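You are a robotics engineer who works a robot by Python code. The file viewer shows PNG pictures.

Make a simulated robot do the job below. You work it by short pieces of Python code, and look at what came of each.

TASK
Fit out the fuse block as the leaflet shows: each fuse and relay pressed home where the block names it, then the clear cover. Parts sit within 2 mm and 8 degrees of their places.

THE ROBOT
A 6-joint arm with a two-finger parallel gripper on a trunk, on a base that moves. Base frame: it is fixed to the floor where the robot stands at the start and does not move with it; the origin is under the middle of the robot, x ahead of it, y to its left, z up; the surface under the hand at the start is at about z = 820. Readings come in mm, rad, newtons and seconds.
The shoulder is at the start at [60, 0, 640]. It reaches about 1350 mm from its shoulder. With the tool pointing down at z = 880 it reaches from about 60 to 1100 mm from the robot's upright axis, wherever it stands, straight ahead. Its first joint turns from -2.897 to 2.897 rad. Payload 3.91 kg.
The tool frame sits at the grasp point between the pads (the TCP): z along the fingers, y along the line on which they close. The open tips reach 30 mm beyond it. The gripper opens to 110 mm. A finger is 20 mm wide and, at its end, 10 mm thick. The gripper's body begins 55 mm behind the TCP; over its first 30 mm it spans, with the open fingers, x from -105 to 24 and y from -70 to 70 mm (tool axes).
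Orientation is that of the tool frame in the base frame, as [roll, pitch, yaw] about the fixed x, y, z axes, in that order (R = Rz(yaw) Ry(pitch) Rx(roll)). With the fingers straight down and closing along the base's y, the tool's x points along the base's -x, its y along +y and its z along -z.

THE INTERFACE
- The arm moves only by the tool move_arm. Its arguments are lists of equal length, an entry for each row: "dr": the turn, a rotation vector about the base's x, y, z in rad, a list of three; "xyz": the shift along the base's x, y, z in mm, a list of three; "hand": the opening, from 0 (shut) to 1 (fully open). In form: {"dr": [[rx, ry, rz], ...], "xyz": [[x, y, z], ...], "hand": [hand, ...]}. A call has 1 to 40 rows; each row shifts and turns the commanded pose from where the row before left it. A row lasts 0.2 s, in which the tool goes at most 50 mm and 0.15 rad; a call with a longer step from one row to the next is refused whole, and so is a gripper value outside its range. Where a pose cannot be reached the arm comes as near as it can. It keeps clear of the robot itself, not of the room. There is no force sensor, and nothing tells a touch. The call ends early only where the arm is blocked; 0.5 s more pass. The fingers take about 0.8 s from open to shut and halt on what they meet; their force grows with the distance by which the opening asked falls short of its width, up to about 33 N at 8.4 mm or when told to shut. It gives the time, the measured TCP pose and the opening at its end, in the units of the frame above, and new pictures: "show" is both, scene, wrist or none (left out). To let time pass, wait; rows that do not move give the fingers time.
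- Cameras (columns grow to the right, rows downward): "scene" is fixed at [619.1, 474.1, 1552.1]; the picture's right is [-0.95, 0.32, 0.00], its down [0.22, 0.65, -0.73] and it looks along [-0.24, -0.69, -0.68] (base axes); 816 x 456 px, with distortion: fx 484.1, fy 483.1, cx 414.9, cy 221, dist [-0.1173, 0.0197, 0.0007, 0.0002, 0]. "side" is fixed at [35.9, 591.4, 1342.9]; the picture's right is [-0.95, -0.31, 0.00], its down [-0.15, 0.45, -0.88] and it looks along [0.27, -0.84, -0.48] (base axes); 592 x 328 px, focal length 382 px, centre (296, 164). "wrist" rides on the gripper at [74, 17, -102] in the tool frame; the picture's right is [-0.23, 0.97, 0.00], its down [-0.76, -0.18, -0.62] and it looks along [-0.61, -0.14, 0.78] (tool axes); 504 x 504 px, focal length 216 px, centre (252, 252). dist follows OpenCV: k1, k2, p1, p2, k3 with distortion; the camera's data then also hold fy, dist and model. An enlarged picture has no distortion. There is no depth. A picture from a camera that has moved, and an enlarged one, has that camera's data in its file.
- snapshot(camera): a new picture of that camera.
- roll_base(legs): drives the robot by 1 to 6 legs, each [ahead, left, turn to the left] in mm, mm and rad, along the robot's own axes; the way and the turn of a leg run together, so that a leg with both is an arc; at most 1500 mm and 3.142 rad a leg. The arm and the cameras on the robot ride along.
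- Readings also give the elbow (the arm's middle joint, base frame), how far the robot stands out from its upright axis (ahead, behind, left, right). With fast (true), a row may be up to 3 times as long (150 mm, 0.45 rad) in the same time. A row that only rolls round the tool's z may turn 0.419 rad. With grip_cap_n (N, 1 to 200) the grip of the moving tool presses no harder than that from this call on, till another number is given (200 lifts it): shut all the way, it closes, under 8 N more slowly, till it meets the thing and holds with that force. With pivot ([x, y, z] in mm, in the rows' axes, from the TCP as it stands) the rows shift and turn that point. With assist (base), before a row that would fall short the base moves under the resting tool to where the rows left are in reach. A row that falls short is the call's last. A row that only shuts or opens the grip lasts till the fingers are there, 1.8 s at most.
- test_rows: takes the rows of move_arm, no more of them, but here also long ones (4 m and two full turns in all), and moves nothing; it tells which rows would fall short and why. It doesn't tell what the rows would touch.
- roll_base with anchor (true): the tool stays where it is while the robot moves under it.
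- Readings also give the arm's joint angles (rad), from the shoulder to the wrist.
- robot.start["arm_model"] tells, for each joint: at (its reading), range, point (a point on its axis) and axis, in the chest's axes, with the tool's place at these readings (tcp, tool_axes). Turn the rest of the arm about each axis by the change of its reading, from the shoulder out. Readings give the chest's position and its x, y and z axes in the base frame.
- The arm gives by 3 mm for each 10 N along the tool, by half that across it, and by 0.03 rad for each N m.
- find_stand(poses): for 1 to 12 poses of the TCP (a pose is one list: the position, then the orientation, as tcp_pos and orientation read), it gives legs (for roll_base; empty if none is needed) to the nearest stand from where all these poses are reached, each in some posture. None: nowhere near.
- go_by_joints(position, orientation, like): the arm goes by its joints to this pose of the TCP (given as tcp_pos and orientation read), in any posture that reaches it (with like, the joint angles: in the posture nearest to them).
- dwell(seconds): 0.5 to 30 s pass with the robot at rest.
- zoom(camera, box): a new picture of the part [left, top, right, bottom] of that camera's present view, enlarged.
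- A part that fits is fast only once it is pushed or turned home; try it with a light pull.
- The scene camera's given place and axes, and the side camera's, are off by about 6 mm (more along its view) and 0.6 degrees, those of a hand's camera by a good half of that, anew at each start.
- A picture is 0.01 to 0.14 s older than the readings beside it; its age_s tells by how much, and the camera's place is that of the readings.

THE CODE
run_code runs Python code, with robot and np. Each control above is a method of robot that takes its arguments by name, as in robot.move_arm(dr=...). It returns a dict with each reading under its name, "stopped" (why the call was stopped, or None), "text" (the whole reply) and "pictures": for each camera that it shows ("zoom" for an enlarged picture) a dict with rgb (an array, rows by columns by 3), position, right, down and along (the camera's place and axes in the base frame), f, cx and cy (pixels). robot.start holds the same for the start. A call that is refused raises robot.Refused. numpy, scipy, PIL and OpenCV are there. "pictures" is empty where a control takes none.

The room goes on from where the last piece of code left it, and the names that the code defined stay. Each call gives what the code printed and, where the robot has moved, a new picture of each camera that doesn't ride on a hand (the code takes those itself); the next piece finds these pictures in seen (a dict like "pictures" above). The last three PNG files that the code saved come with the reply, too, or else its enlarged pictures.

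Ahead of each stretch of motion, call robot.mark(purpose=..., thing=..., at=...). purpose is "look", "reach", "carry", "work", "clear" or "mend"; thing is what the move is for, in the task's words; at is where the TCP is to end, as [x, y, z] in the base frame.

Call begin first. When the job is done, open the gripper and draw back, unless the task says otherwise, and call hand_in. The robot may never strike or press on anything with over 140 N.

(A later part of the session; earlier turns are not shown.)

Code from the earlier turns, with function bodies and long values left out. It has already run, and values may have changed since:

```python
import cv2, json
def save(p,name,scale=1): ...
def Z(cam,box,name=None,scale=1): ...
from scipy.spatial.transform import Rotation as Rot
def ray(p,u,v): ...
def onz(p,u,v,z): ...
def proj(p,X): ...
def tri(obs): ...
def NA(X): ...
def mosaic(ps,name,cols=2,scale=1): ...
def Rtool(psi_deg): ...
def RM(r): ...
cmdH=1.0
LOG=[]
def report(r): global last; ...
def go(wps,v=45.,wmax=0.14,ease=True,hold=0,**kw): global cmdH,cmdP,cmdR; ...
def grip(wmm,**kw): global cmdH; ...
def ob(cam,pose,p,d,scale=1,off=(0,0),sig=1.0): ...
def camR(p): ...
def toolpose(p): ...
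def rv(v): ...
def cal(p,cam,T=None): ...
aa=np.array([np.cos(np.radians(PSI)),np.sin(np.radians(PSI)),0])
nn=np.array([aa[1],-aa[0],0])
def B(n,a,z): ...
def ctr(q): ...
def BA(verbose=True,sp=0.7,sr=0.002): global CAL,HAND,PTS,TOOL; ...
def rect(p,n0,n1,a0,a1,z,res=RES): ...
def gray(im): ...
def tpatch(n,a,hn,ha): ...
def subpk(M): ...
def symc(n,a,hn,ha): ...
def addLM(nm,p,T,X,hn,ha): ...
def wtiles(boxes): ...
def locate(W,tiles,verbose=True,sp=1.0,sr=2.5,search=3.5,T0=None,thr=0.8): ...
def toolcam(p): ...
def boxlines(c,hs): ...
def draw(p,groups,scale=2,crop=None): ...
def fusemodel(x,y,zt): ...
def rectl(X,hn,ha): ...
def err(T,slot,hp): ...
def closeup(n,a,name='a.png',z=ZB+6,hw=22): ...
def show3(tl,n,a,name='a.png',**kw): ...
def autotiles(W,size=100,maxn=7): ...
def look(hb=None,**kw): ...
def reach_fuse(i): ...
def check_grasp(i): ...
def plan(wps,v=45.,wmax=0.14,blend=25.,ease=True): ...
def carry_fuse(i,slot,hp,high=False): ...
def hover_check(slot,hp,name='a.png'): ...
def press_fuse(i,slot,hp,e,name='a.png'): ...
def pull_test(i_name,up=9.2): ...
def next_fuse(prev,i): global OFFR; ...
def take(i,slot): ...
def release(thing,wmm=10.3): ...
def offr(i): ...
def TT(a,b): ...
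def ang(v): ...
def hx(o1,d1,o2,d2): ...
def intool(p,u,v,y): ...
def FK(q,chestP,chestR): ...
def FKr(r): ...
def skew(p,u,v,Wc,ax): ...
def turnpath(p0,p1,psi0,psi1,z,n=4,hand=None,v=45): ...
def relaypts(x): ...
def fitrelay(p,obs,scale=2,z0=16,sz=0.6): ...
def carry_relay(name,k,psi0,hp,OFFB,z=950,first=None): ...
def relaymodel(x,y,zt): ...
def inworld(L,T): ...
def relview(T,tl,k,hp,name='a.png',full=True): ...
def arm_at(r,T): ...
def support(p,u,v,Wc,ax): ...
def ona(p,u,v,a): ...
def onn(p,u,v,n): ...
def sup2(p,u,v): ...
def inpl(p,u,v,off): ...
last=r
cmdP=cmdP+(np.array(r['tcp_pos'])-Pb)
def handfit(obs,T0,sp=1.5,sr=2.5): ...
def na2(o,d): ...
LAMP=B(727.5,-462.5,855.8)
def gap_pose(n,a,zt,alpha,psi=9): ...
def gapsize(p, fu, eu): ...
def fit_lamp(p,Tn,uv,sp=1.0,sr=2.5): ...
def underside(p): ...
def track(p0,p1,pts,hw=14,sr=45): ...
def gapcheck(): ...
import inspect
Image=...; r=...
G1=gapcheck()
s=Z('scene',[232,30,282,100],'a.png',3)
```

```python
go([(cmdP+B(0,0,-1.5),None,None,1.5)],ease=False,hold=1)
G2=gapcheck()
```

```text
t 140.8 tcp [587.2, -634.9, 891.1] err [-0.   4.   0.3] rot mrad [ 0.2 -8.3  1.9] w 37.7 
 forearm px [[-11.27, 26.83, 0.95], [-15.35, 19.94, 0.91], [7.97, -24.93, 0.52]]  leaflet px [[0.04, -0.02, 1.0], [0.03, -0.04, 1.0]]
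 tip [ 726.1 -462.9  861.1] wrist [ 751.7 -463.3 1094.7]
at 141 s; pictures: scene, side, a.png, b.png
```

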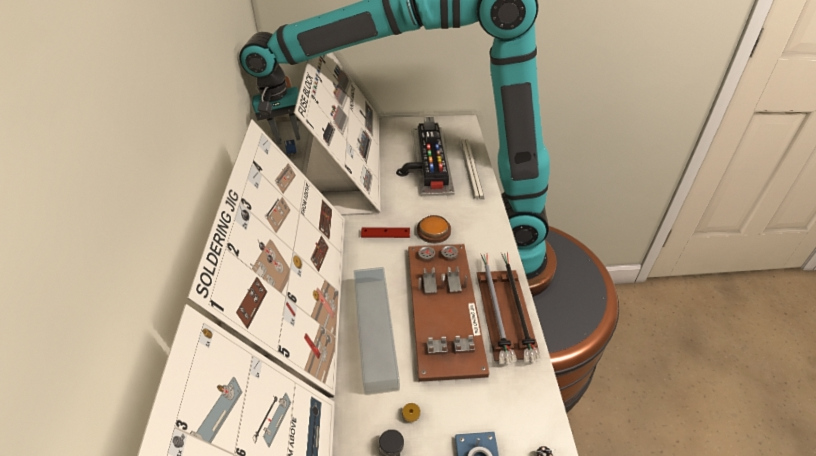

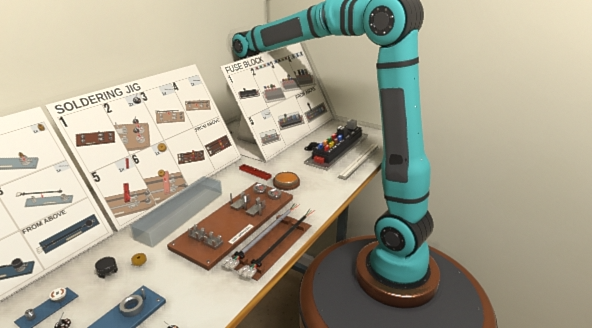

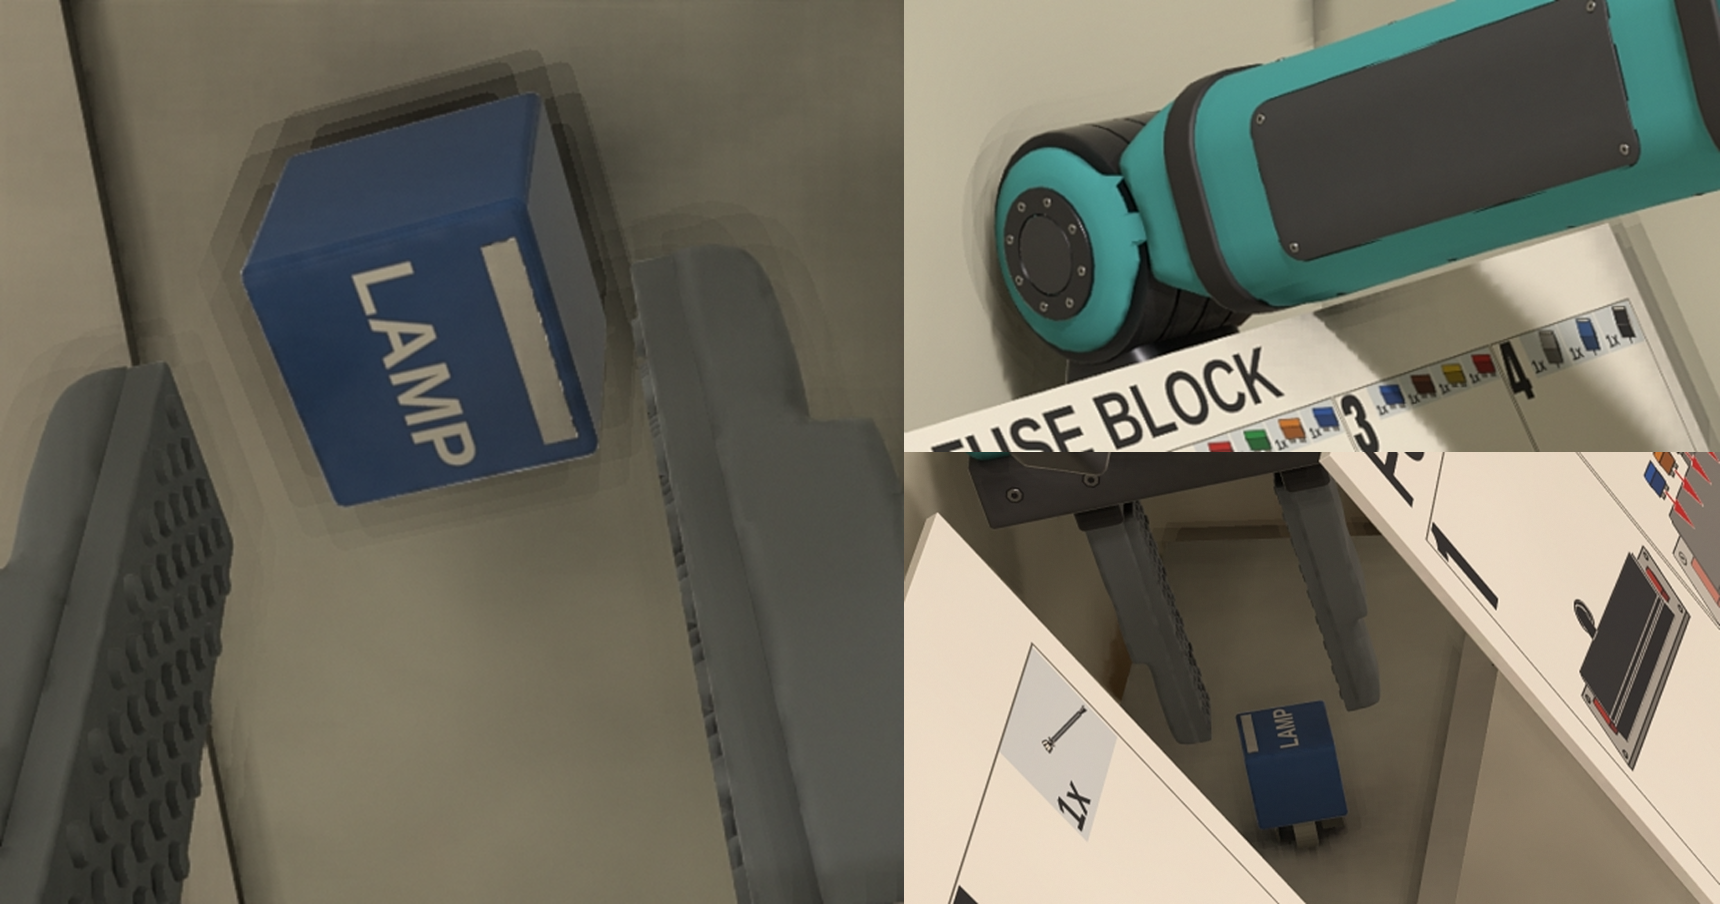

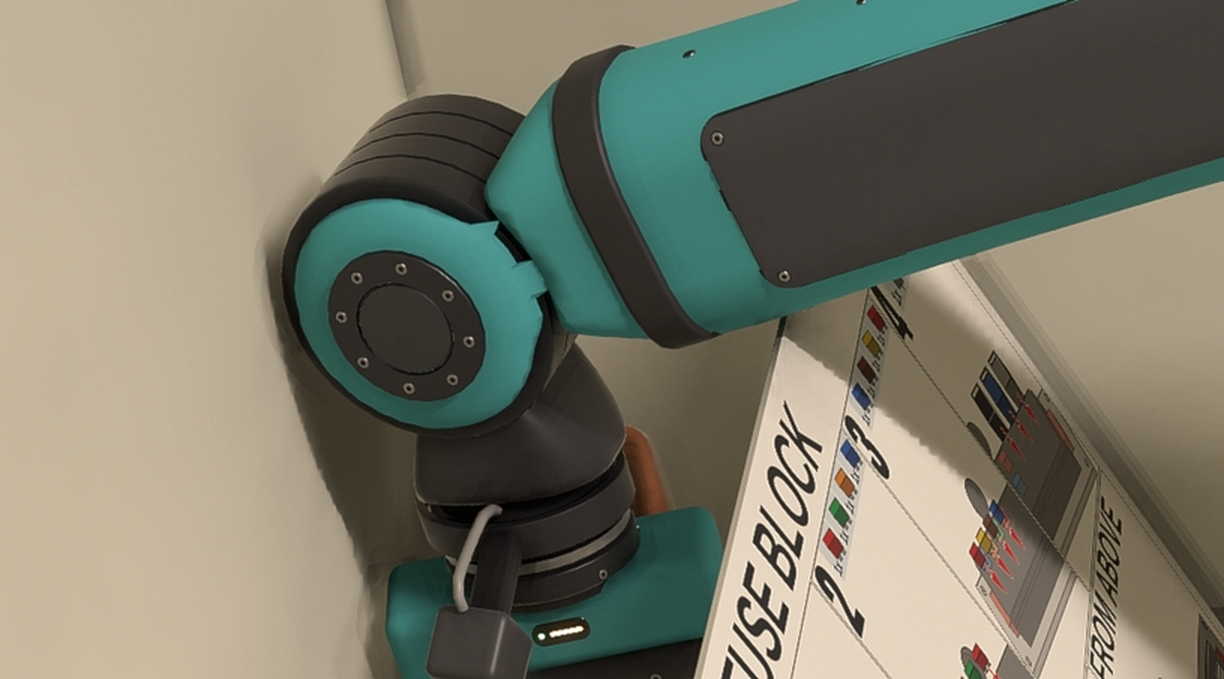

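```python
go([(cmdP+B(0,0,-2.0),None,None,2.0)],ease=False,hold=1)
G3=gapcheck()
```

```text
t 141.4 tcp [585.5, -634.3, 890.7] err [-1.7  4.6  1.9] rot mrad [ -0.  -10.2   1.9] w 37.7 
 forearm px [[-10.92, 29.01, 0.98], [-15.33, 21.68, 0.89], [19.8, -14.55, 0.52]]  leaflet px [[-0.01, 0.02, 1.0], [-0.01, 0.05, 1.0]]
 tip [ 726.5 -463.8  860.4] wrist [ 751.8 -464.1 1094. ]
at 141 s; pictures: scene, side, a.png, b.png
```

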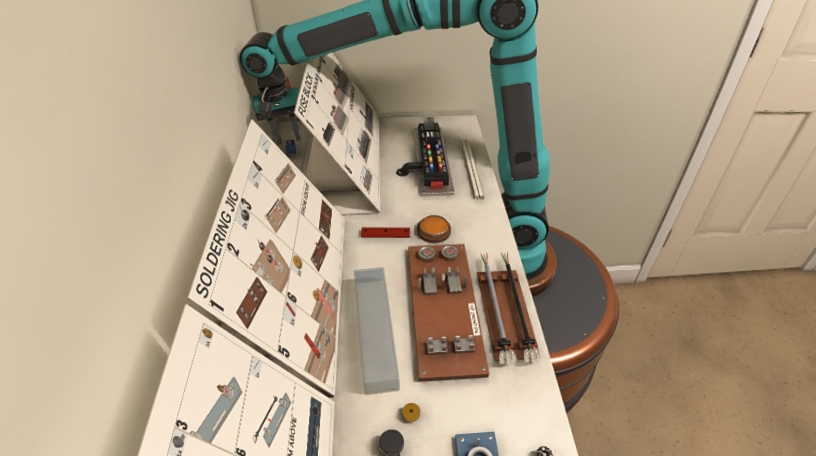

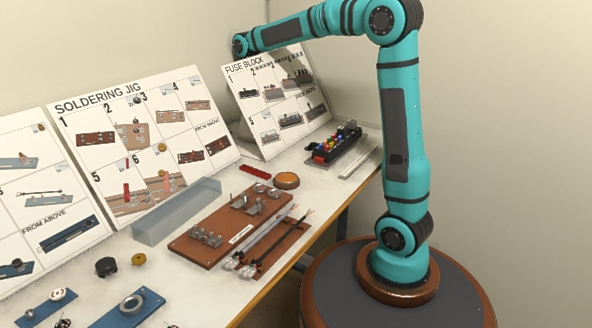

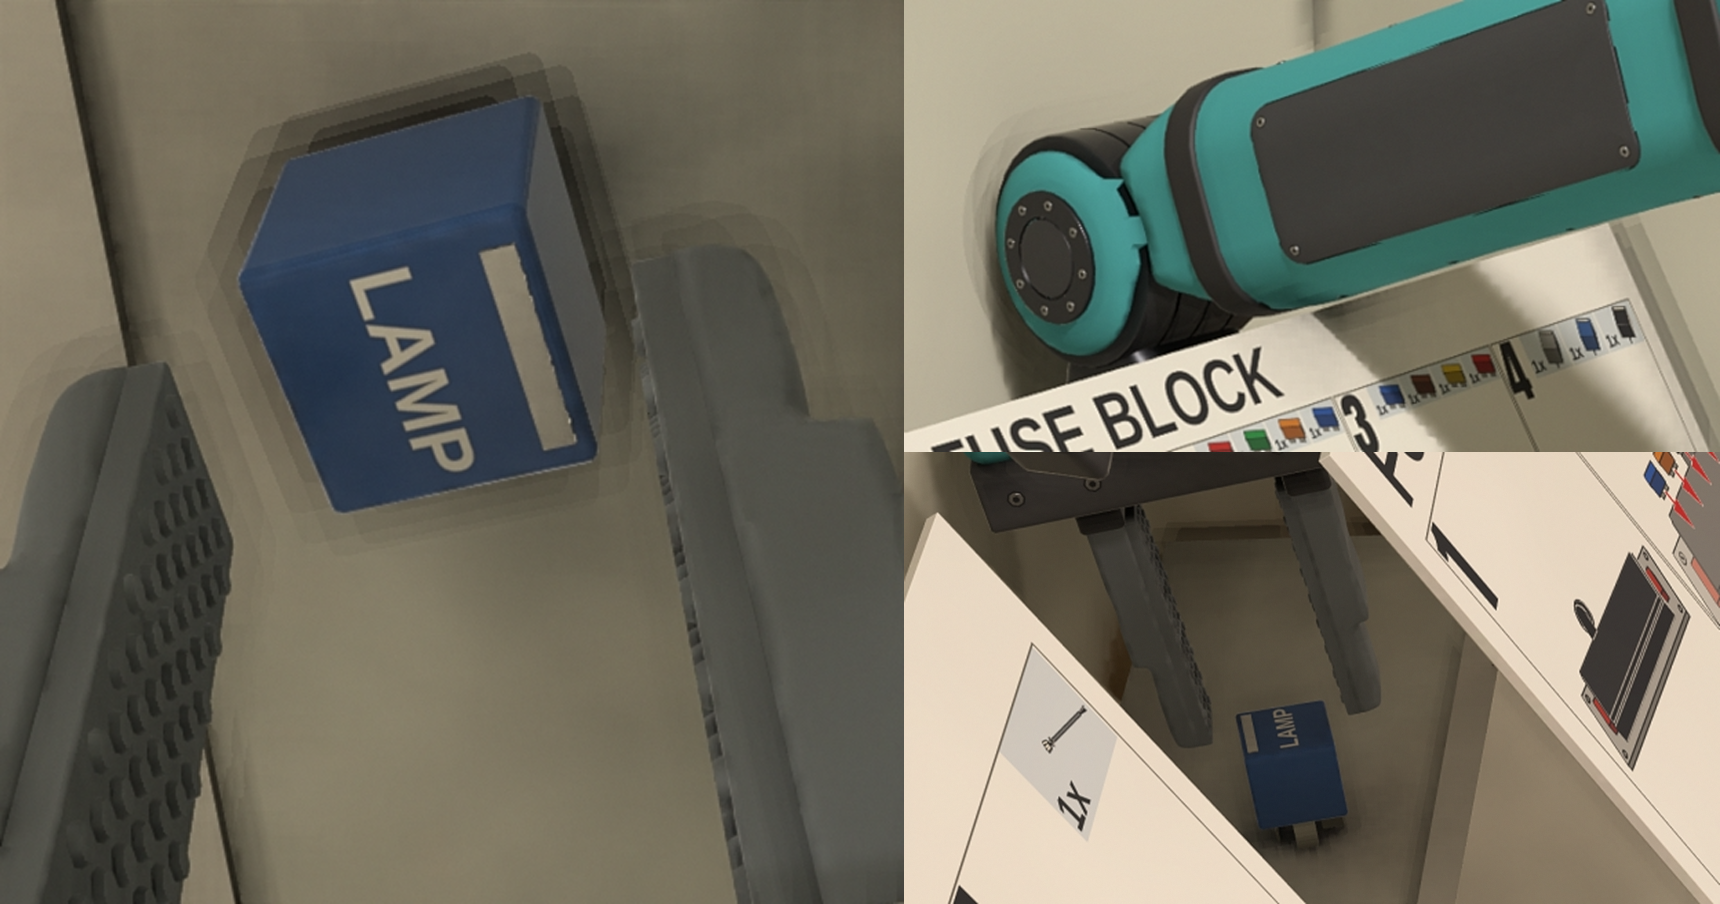

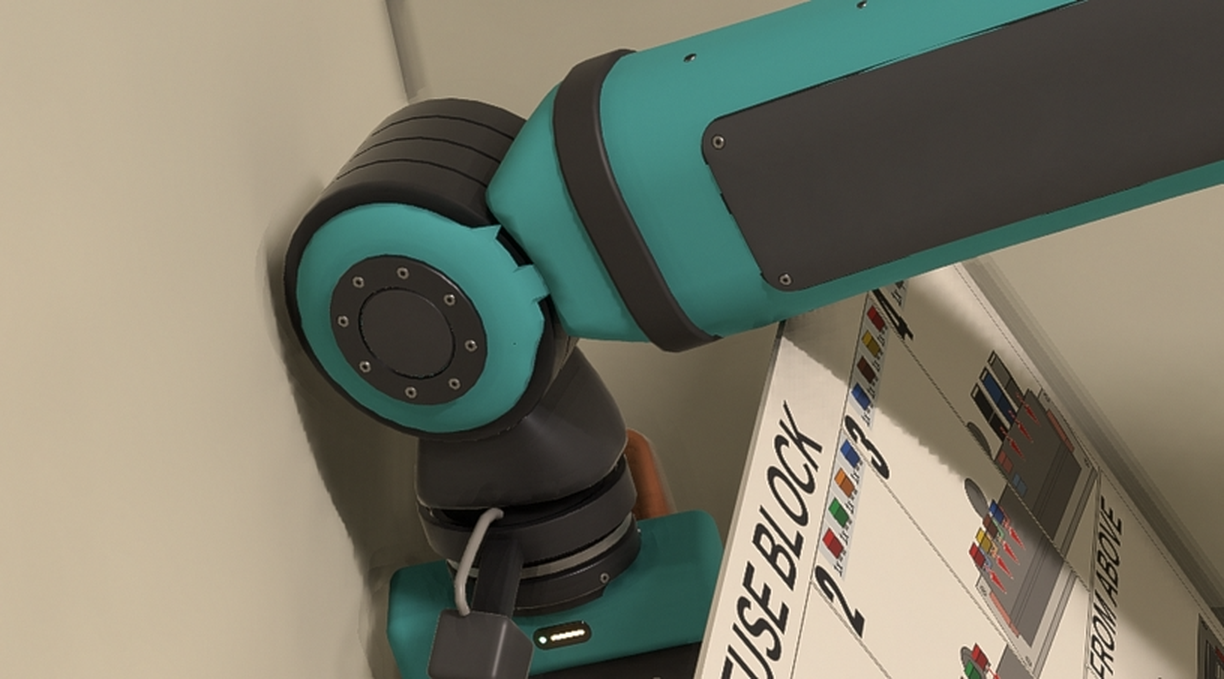

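```python
def motion(Ga,Gb):
    # scene zoom of wrist hub / forearm screws, side zoom the same
    sp=[(717/1.5,140/1.5),(784/1.5,277/1.5),(402/1.5,270/1.5),(408/1.5,388/1.5),(543/1.5,638/1.5)]
    dp=[((1295-904)*592/816,247*328/452),((1624-904)*592/816,150*328/452),((1047-904)*592/816,203*328/452)]
    ms=track(Ga[1],Gb[1],sp,hw=9,sr=14);md=track(Ga[0],Gb[0],dp,hw=8,sr=10)
    out={}
    for nm,i,j in(('forearm screw',1,0),('hub',2,2)):
        ps,pd=cal(Ga[1],'scene'),cal(Ga[0],'side')
        X0=tri([(ps,sp[i]),(pd,dp[j])]);X1=tri([(ps,np.array(sp[i])+ms[i,:2]),(pd,np.array(dp[j])+md[j,:2])])
        X0=X0[0] if isinstance(X0,tuple) else X0;X1=X1[0] if isinstance(X1,tuple) else X1
        print(' ',nm,np.round(NA(X0),1),'moved',np.round(NA(X1)-NA(X0),2))
    hp=[((1015-904),495-452),((1091-904),480-452)]
    mh=track(Ga[3],Gb[3],hp,hw=9,sr=14);print('  hand screws px',np.round(mh,2).tolist(), 'scene',np.round(ms[:,:2],2).tolist())
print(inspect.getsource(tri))
try:
    motion(G1,G2);motion(G2,G3)
except Exception as e:
    import traceback;traceback.print_exc()
```

```text
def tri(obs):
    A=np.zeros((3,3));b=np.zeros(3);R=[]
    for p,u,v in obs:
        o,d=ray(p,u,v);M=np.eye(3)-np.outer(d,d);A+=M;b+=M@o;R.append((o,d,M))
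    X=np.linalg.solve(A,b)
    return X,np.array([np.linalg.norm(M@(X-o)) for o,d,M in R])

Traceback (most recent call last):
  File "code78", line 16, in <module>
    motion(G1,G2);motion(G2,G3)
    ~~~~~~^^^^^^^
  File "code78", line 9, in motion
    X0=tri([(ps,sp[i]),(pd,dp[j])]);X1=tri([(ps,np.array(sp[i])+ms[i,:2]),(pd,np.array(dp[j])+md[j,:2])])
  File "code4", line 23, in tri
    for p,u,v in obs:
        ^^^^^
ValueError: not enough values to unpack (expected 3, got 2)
at 141 s; pictures: none, as the robot has not moved
```

```python
def motion(Ga,Gb):
    sp=[(717/1.5,140/1.5),(784/1.5,277/1.5),(402/1.5,270/1.5),(408/1.5,388/1.5),(543/1.5,638/1.5)]
    dp=[((1295-904)*592/816,247*328/452),((1624-904)*592/816,150*328/452),((1047-904)*592/816,203*328/452)]
    ms=track(Ga[1],Gb[1],sp,hw=9,sr=14);md=track(Ga[0],Gb[0],dp,hw=8,sr=10)
    for nm,i,j in(('forearm screw',1,0),('hub',2,2)):
        ps,pd=cal(Ga[1],'scene'),cal(Ga[0],'side')
        X0,r0=tri([(ps,*sp[i]),(pd,*dp[j])]);X1,r1=tri([(ps,*(np.array(sp[i])+ms[i,:2])),(pd,*(np.array(dp[j])+md[j,:2]))])
        # motion in the n-z plane, from each camera alone
        a0=NA(X0)[1]
        m1=NA(ona(ps,*(np.array(sp[i])+ms[i,:2]),a0))-NA(ona(ps,*sp[i],a0));m2=NA(ona(pd,*(np.array(dp[j])+md[j,:2]),a0))-NA(ona(pd,*dp[j],a0))
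        print(' ',nm,np.round(NA(X0),1),np.round(r0,1),'moved scene',np.round(m1,2),'side',np.round(m2,2))
    hp=[((1015-904),495-452),((1091-904),480-452)]
    mh=track(Ga[3],Gb[3],hp,hw=9,sr=14);p=cal(Ga[3],'scene')
    print('  hand screw moved',np.round(NA(ona(p,*(np.array(hp[0])+mh[0,:2]),-438))-NA(ona(p,*hp[0],-438)),2))
motion(G1,G2);motion(G2,G3)
```

```text
  forearm screw [ 640.3 -415.7 1110.7] [0.4 0.4] moved scene [-0.1 -0.  -0.6] side [-0.1 -0.  -0.6]
  hub [ 755.1 -418.  1114.4] [0.2 0.2] moved scene [-0.2 -0.1 -0.8] side [ 0.   0.  -0.8]
  hand screw moved [ 0.1  0.  -0.8]
  forearm screw [ 640.3 -415.7 1110.7] [0.4 0.4] moved scene [-0.2 -0.1 -1.1] side [-0.2 -0.1 -1. ]
  hub [ 755.1 -418.  1114.4] [0.2 0.2] moved scene [-0.2 -0.1 -1.3] side [-0.4 -0.1 -1.3]
  hand screw moved [-0.1 -0.  -1.3]
at 141 s; pictures: none, as the robot has not moved
```

```python
w=G3[2];k=504/904
uv=[(514*k-.2,243*k-.2),(577*k-.2,444*k-.2),(543*k-.2,451*k-.2),(480*k-.2,252*k-.2)]
T=fit_lamp(w,toolpose(w),uv,sp=2,sr=4)
def tips(T,wd=37.7):
    for s in(1,-1):
        print('  finger',s,[np.round(NA(T[0]+T[1]@np.array([x,s*wd/2,30])),1).tolist() for x in(10,-10)])
    print('  wrist',NA(T[0]-205*T[1][:,2]),' relay top in tool',T[1].T@(LAMP-T[0]))
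tips(T)
s2=Z('scene',[272,128,308,160]);p=cal(s2,'scene')
im=cv2.resize(s2['rgb'],None,fx=2,fy=2,interpolation=cv2.INTER_CUBIC)
for s in(1,-1):
    for x in(10,-10):
        u,v=proj(p,T[0]+T[1]@np.array([x,s*37.7/2,30]))[0];cv2.circle(im,(int(u*2+.5),int(v*2+.5)),3,(255,0,0),-1)
c,s_=np.cos(np.radians(13.6)),np.sin(np.radians(13.6));ey=B(c,s_,0);ex=B(-s_,c,0)
for x in(13,-13):
    for y in(13,-13):
        u,v=proj(p,LAMP+ex*x+ey*y)[0];cv2.circle(im,(int(u*2+.5),int(v*2+.5)),3,(255,255,0),-1)
Image.fromarray(np.clip(im*1.6,0,255).astype(np.uint8)).save('a.png')
```

```text
fit [ 1.7  0.6  0.5 -0.5 -0.4 -0.5] [-0.   0.1 -0.9  0.4  0.9  0.   0.1 -0.5]
  finger 1 [[745.0, -450.0, 859.1], [748.1, -469.7, 858.7]]
  finger -1 [[708.0, -455.9, 863.1], [711.1, -475.6, 862.7]]
  wrist [ 753.3 -463.  1094.5]  relay top in tool [ 0.3  0.  35.1]
at 141 s; pictures: a.png
```

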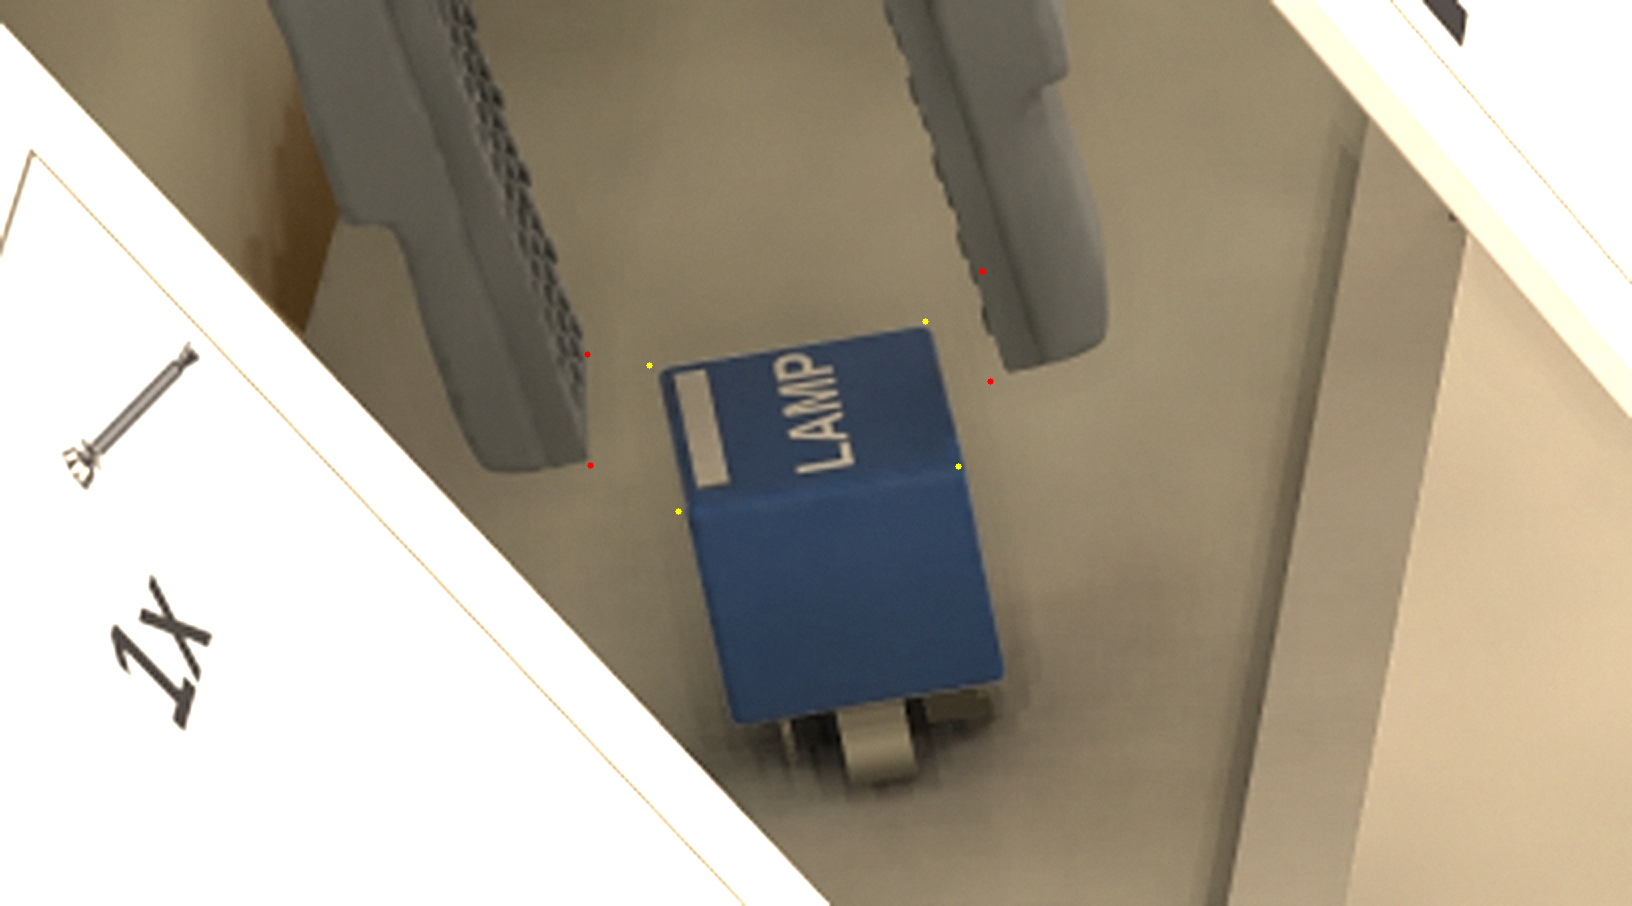

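```python
def motion(Ga,Gb):
    sp=[(717/1.5,140/1.5),(784/1.5,279/1.5),(402/1.5,272/1.5)]
    dp=[((1295-904)*592/816,250*328/452),((1624-904)*592/816,152*328/452),((1047-904)*592/816,205*328/452)]
    ms=track(Ga[1],Gb[1],sp,hw=11,sr=14);md=track(Ga[0],Gb[0],dp,hw=9,sr=10)
    ps,pd=cal(Ga[1],'scene'),cal(Ga[0],'side')
    for nm,i,j in(('forearm screw',1,0),('hub',2,2)):
        m1=ona(ps,*(np.array(sp[i])+ms[i,:2]),-416)-ona(ps,*sp[i],-416);m2=ona(pd,*(np.array(dp[j])+md[j,:2]),-416)-ona(pd,*dp[j],-416)
        print(' ',nm,'moved scene',np.round(m1,2),'side',np.round(m2,2))
go([(cmdP+B(0,0,-2.5),None,None,2.5)],ease=False,hold=1)
G4=gapcheck();motion(G3,G4)
```

```text
t 142.1 tcp [585.4, -634.6, 888.9] err [-1.8  4.3  2.6] rot mrad [ -1.  -10.1   0.9] w 37.7 
 forearm px [[-10.21, 32.38, 0.9], [-14.66, 23.9, 0.92], [18.95, -11.73, 0.52]]  leaflet px [[0.04, -0.0, 1.0], [0.03, -0.03, 1.0]]
 tip [ 726.2 -461.8  859. ] wrist [ 751.4 -462.1 1092.7]
  forearm screw moved scene [-0.5  0.  -1.6] side [-0.4 -0.  -1.6]
  hub moved scene [-0.4 -0.  -2. ] side [-0.4 -0.  -2.1]
at 142 s; pictures: scene, side, a.png, b.png
```

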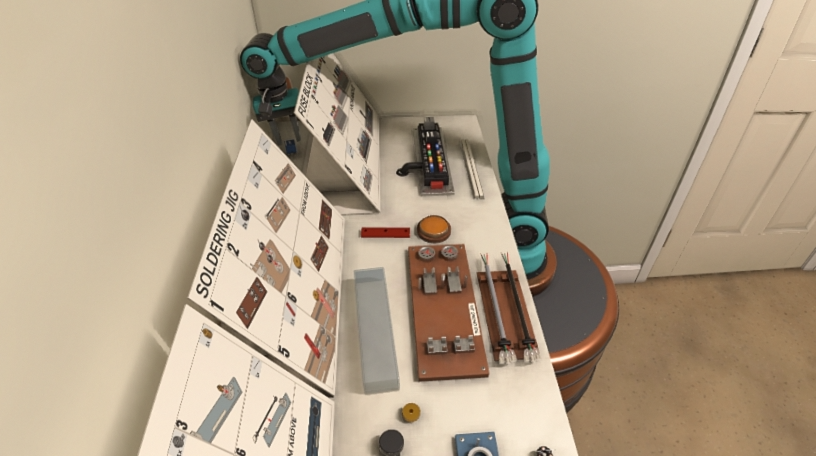

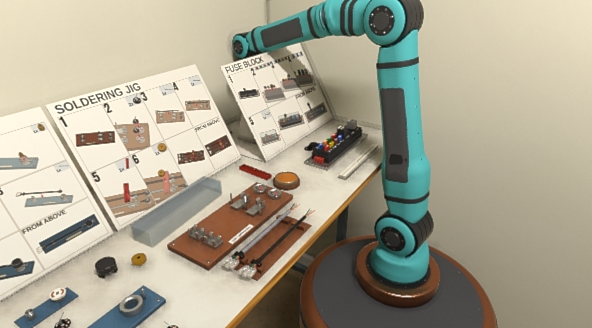

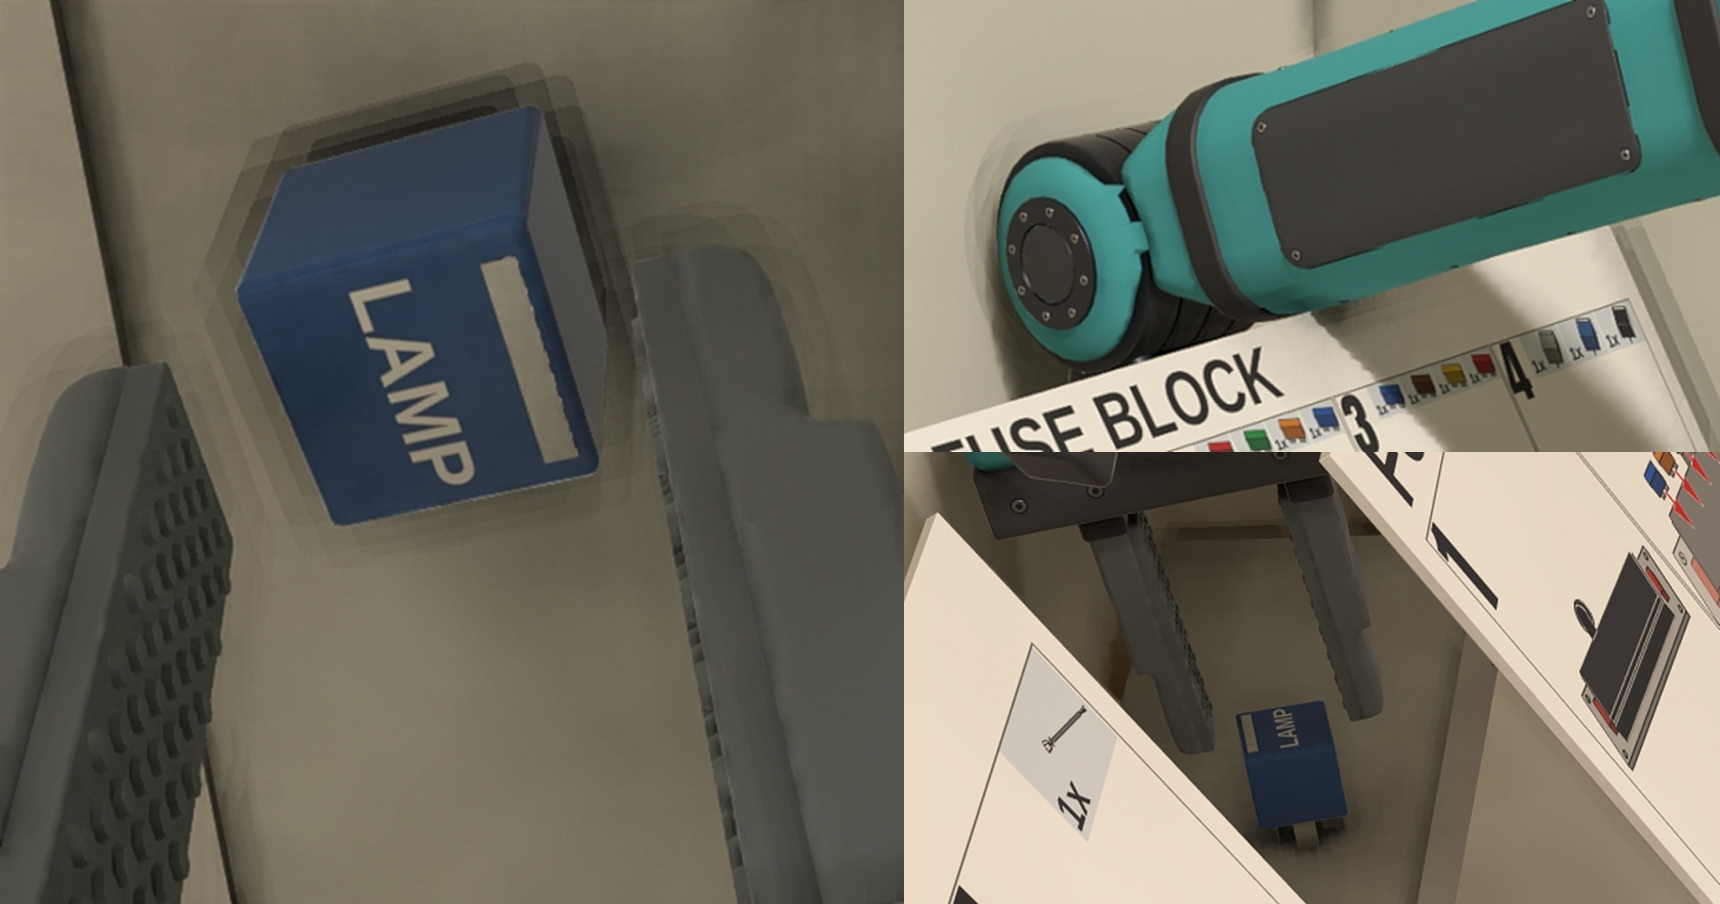

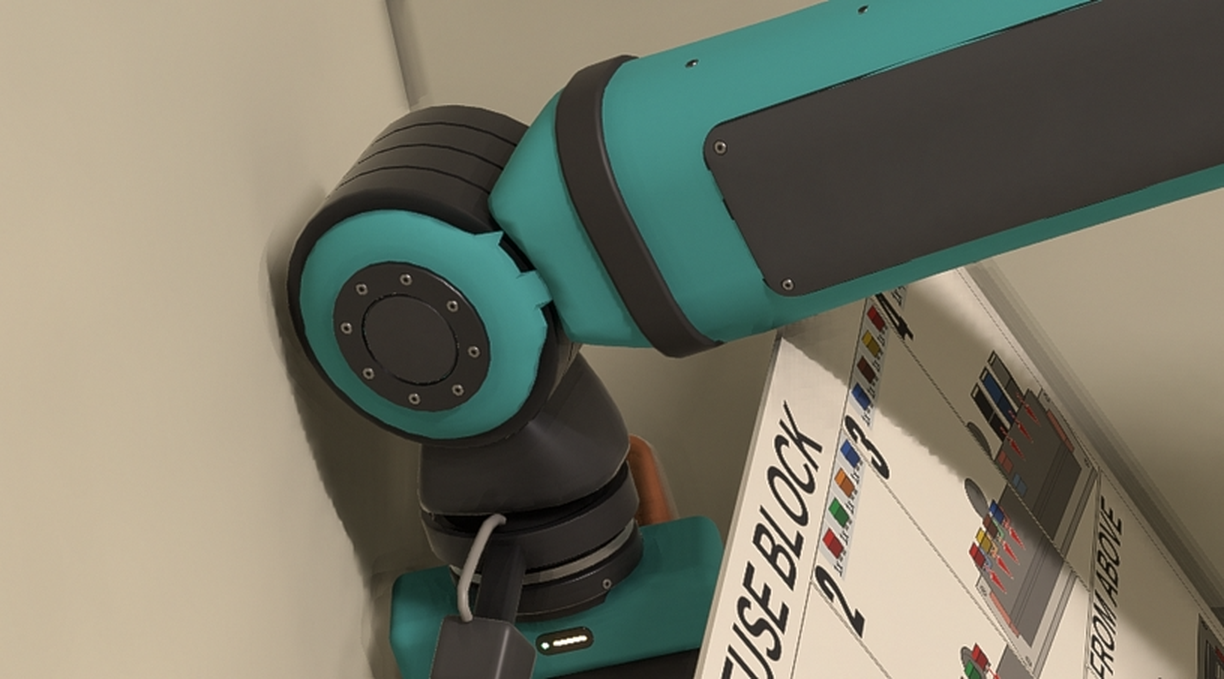

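```python
go([(cmdP+B(0,0,-2.5),None,None,2.5)],ease=False,hold=1)
G5=gapcheck();motion(G4,G5)
```

```text
t 142.7 tcp [585.7, -634.5, 887.1] err [-1.5  4.4  3.3] rot mrad [  1.  -10.3   2.9] w 37.7 
 forearm px [[-10.73, 34.11, 0.95], [-15.96, 25.43, 0.92], [19.77, -8.78, 0.52]]  leaflet px [[-0.87, -0.33, 0.99], [-1.07, -0.59, 0.99]]
 tip [ 726.9 -462.6  857.8] wrist [ 752.5 -463.  1091.4]
  forearm screw moved scene [ 0.4  0.  -0.9] side [ 0.3  0.  -0.9]
  hub moved scene [ 0.4 -0.  -1. ] side [ 0.4  0.  -1. ]
at 143 s; pictures: scene, side, a.png, b.png
```

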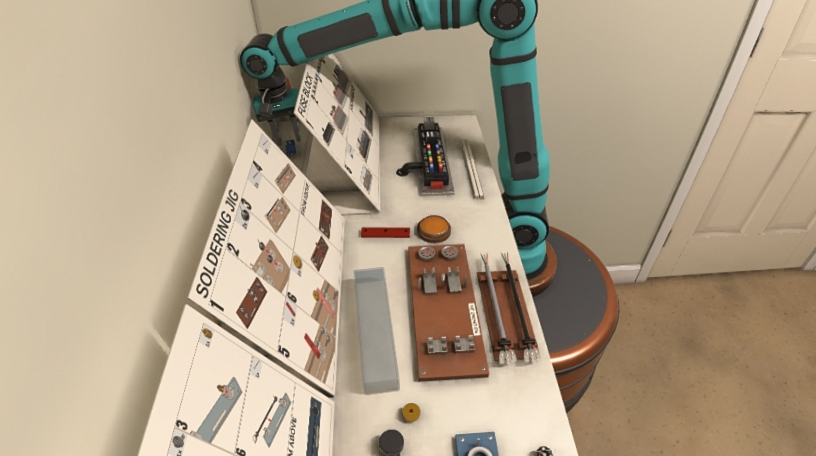

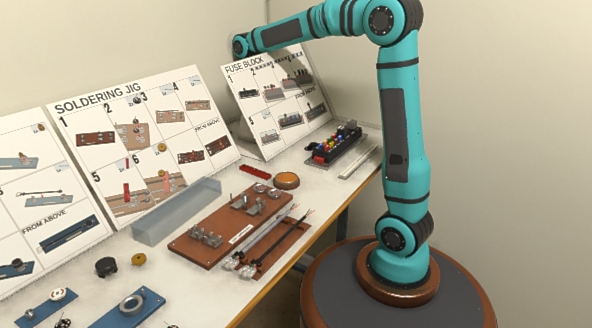

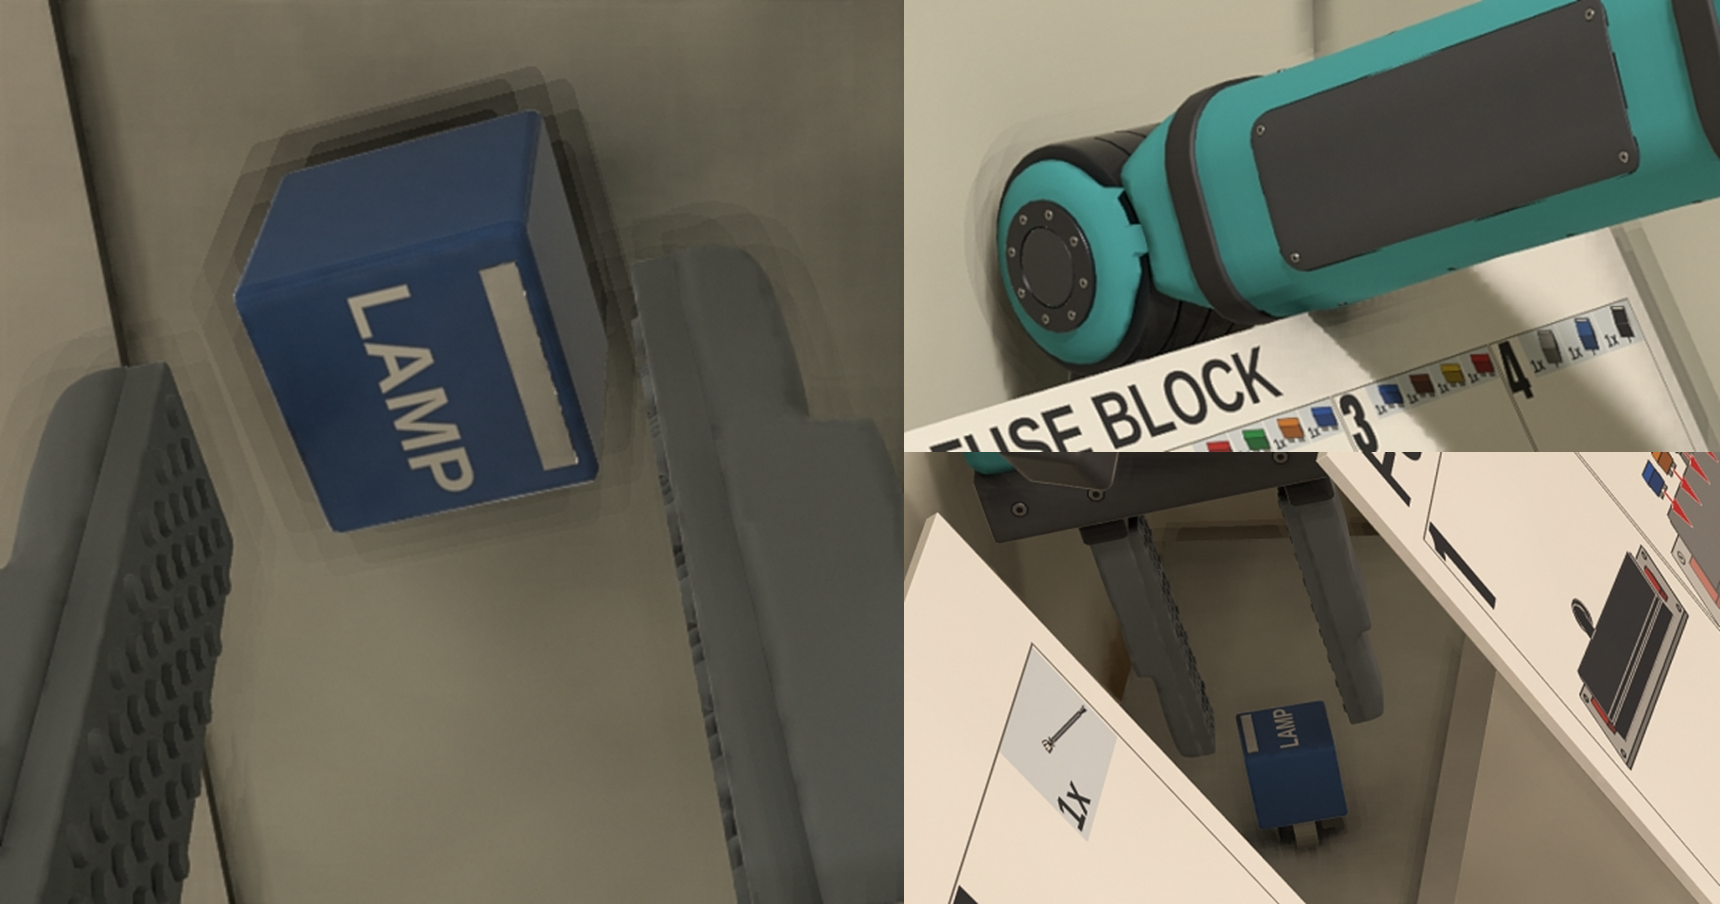

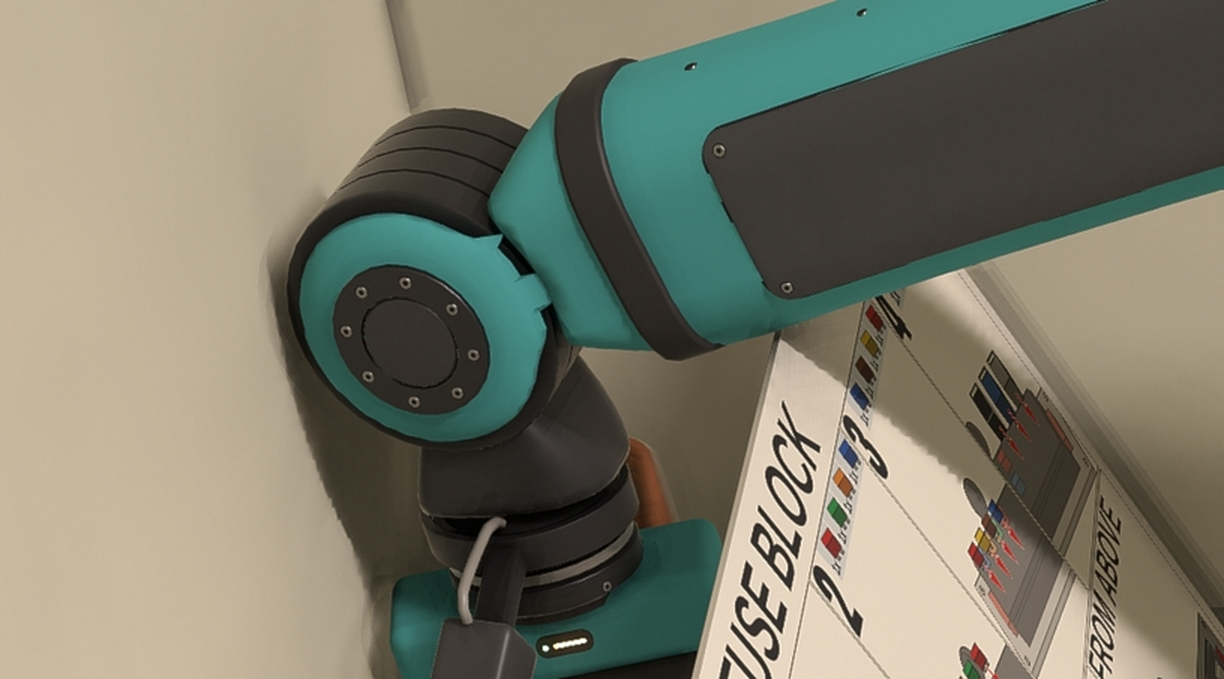

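```python
s1=Z('scene',[335,105,455,225]);d1=Z('side',[255,105,365,175])
s1b=Z('scene',[365,150,425,200]);d1b=Z('side',[280,125,330,165])
save(s1,'a.png',2);save(d1,'b.png',2.5)
Image.fromarray(np.vstack([cv2.resize(s1b['rgb'],(1224,680),interpolation=cv2.INTER_CUBIC),cv2.resize(d1b['rgb'],(1224,678),interpolation=cv2.INTER_CUBIC)])).save('c.png')
```

```text
at 143 s; pictures: a.png, b.png, c.png
```

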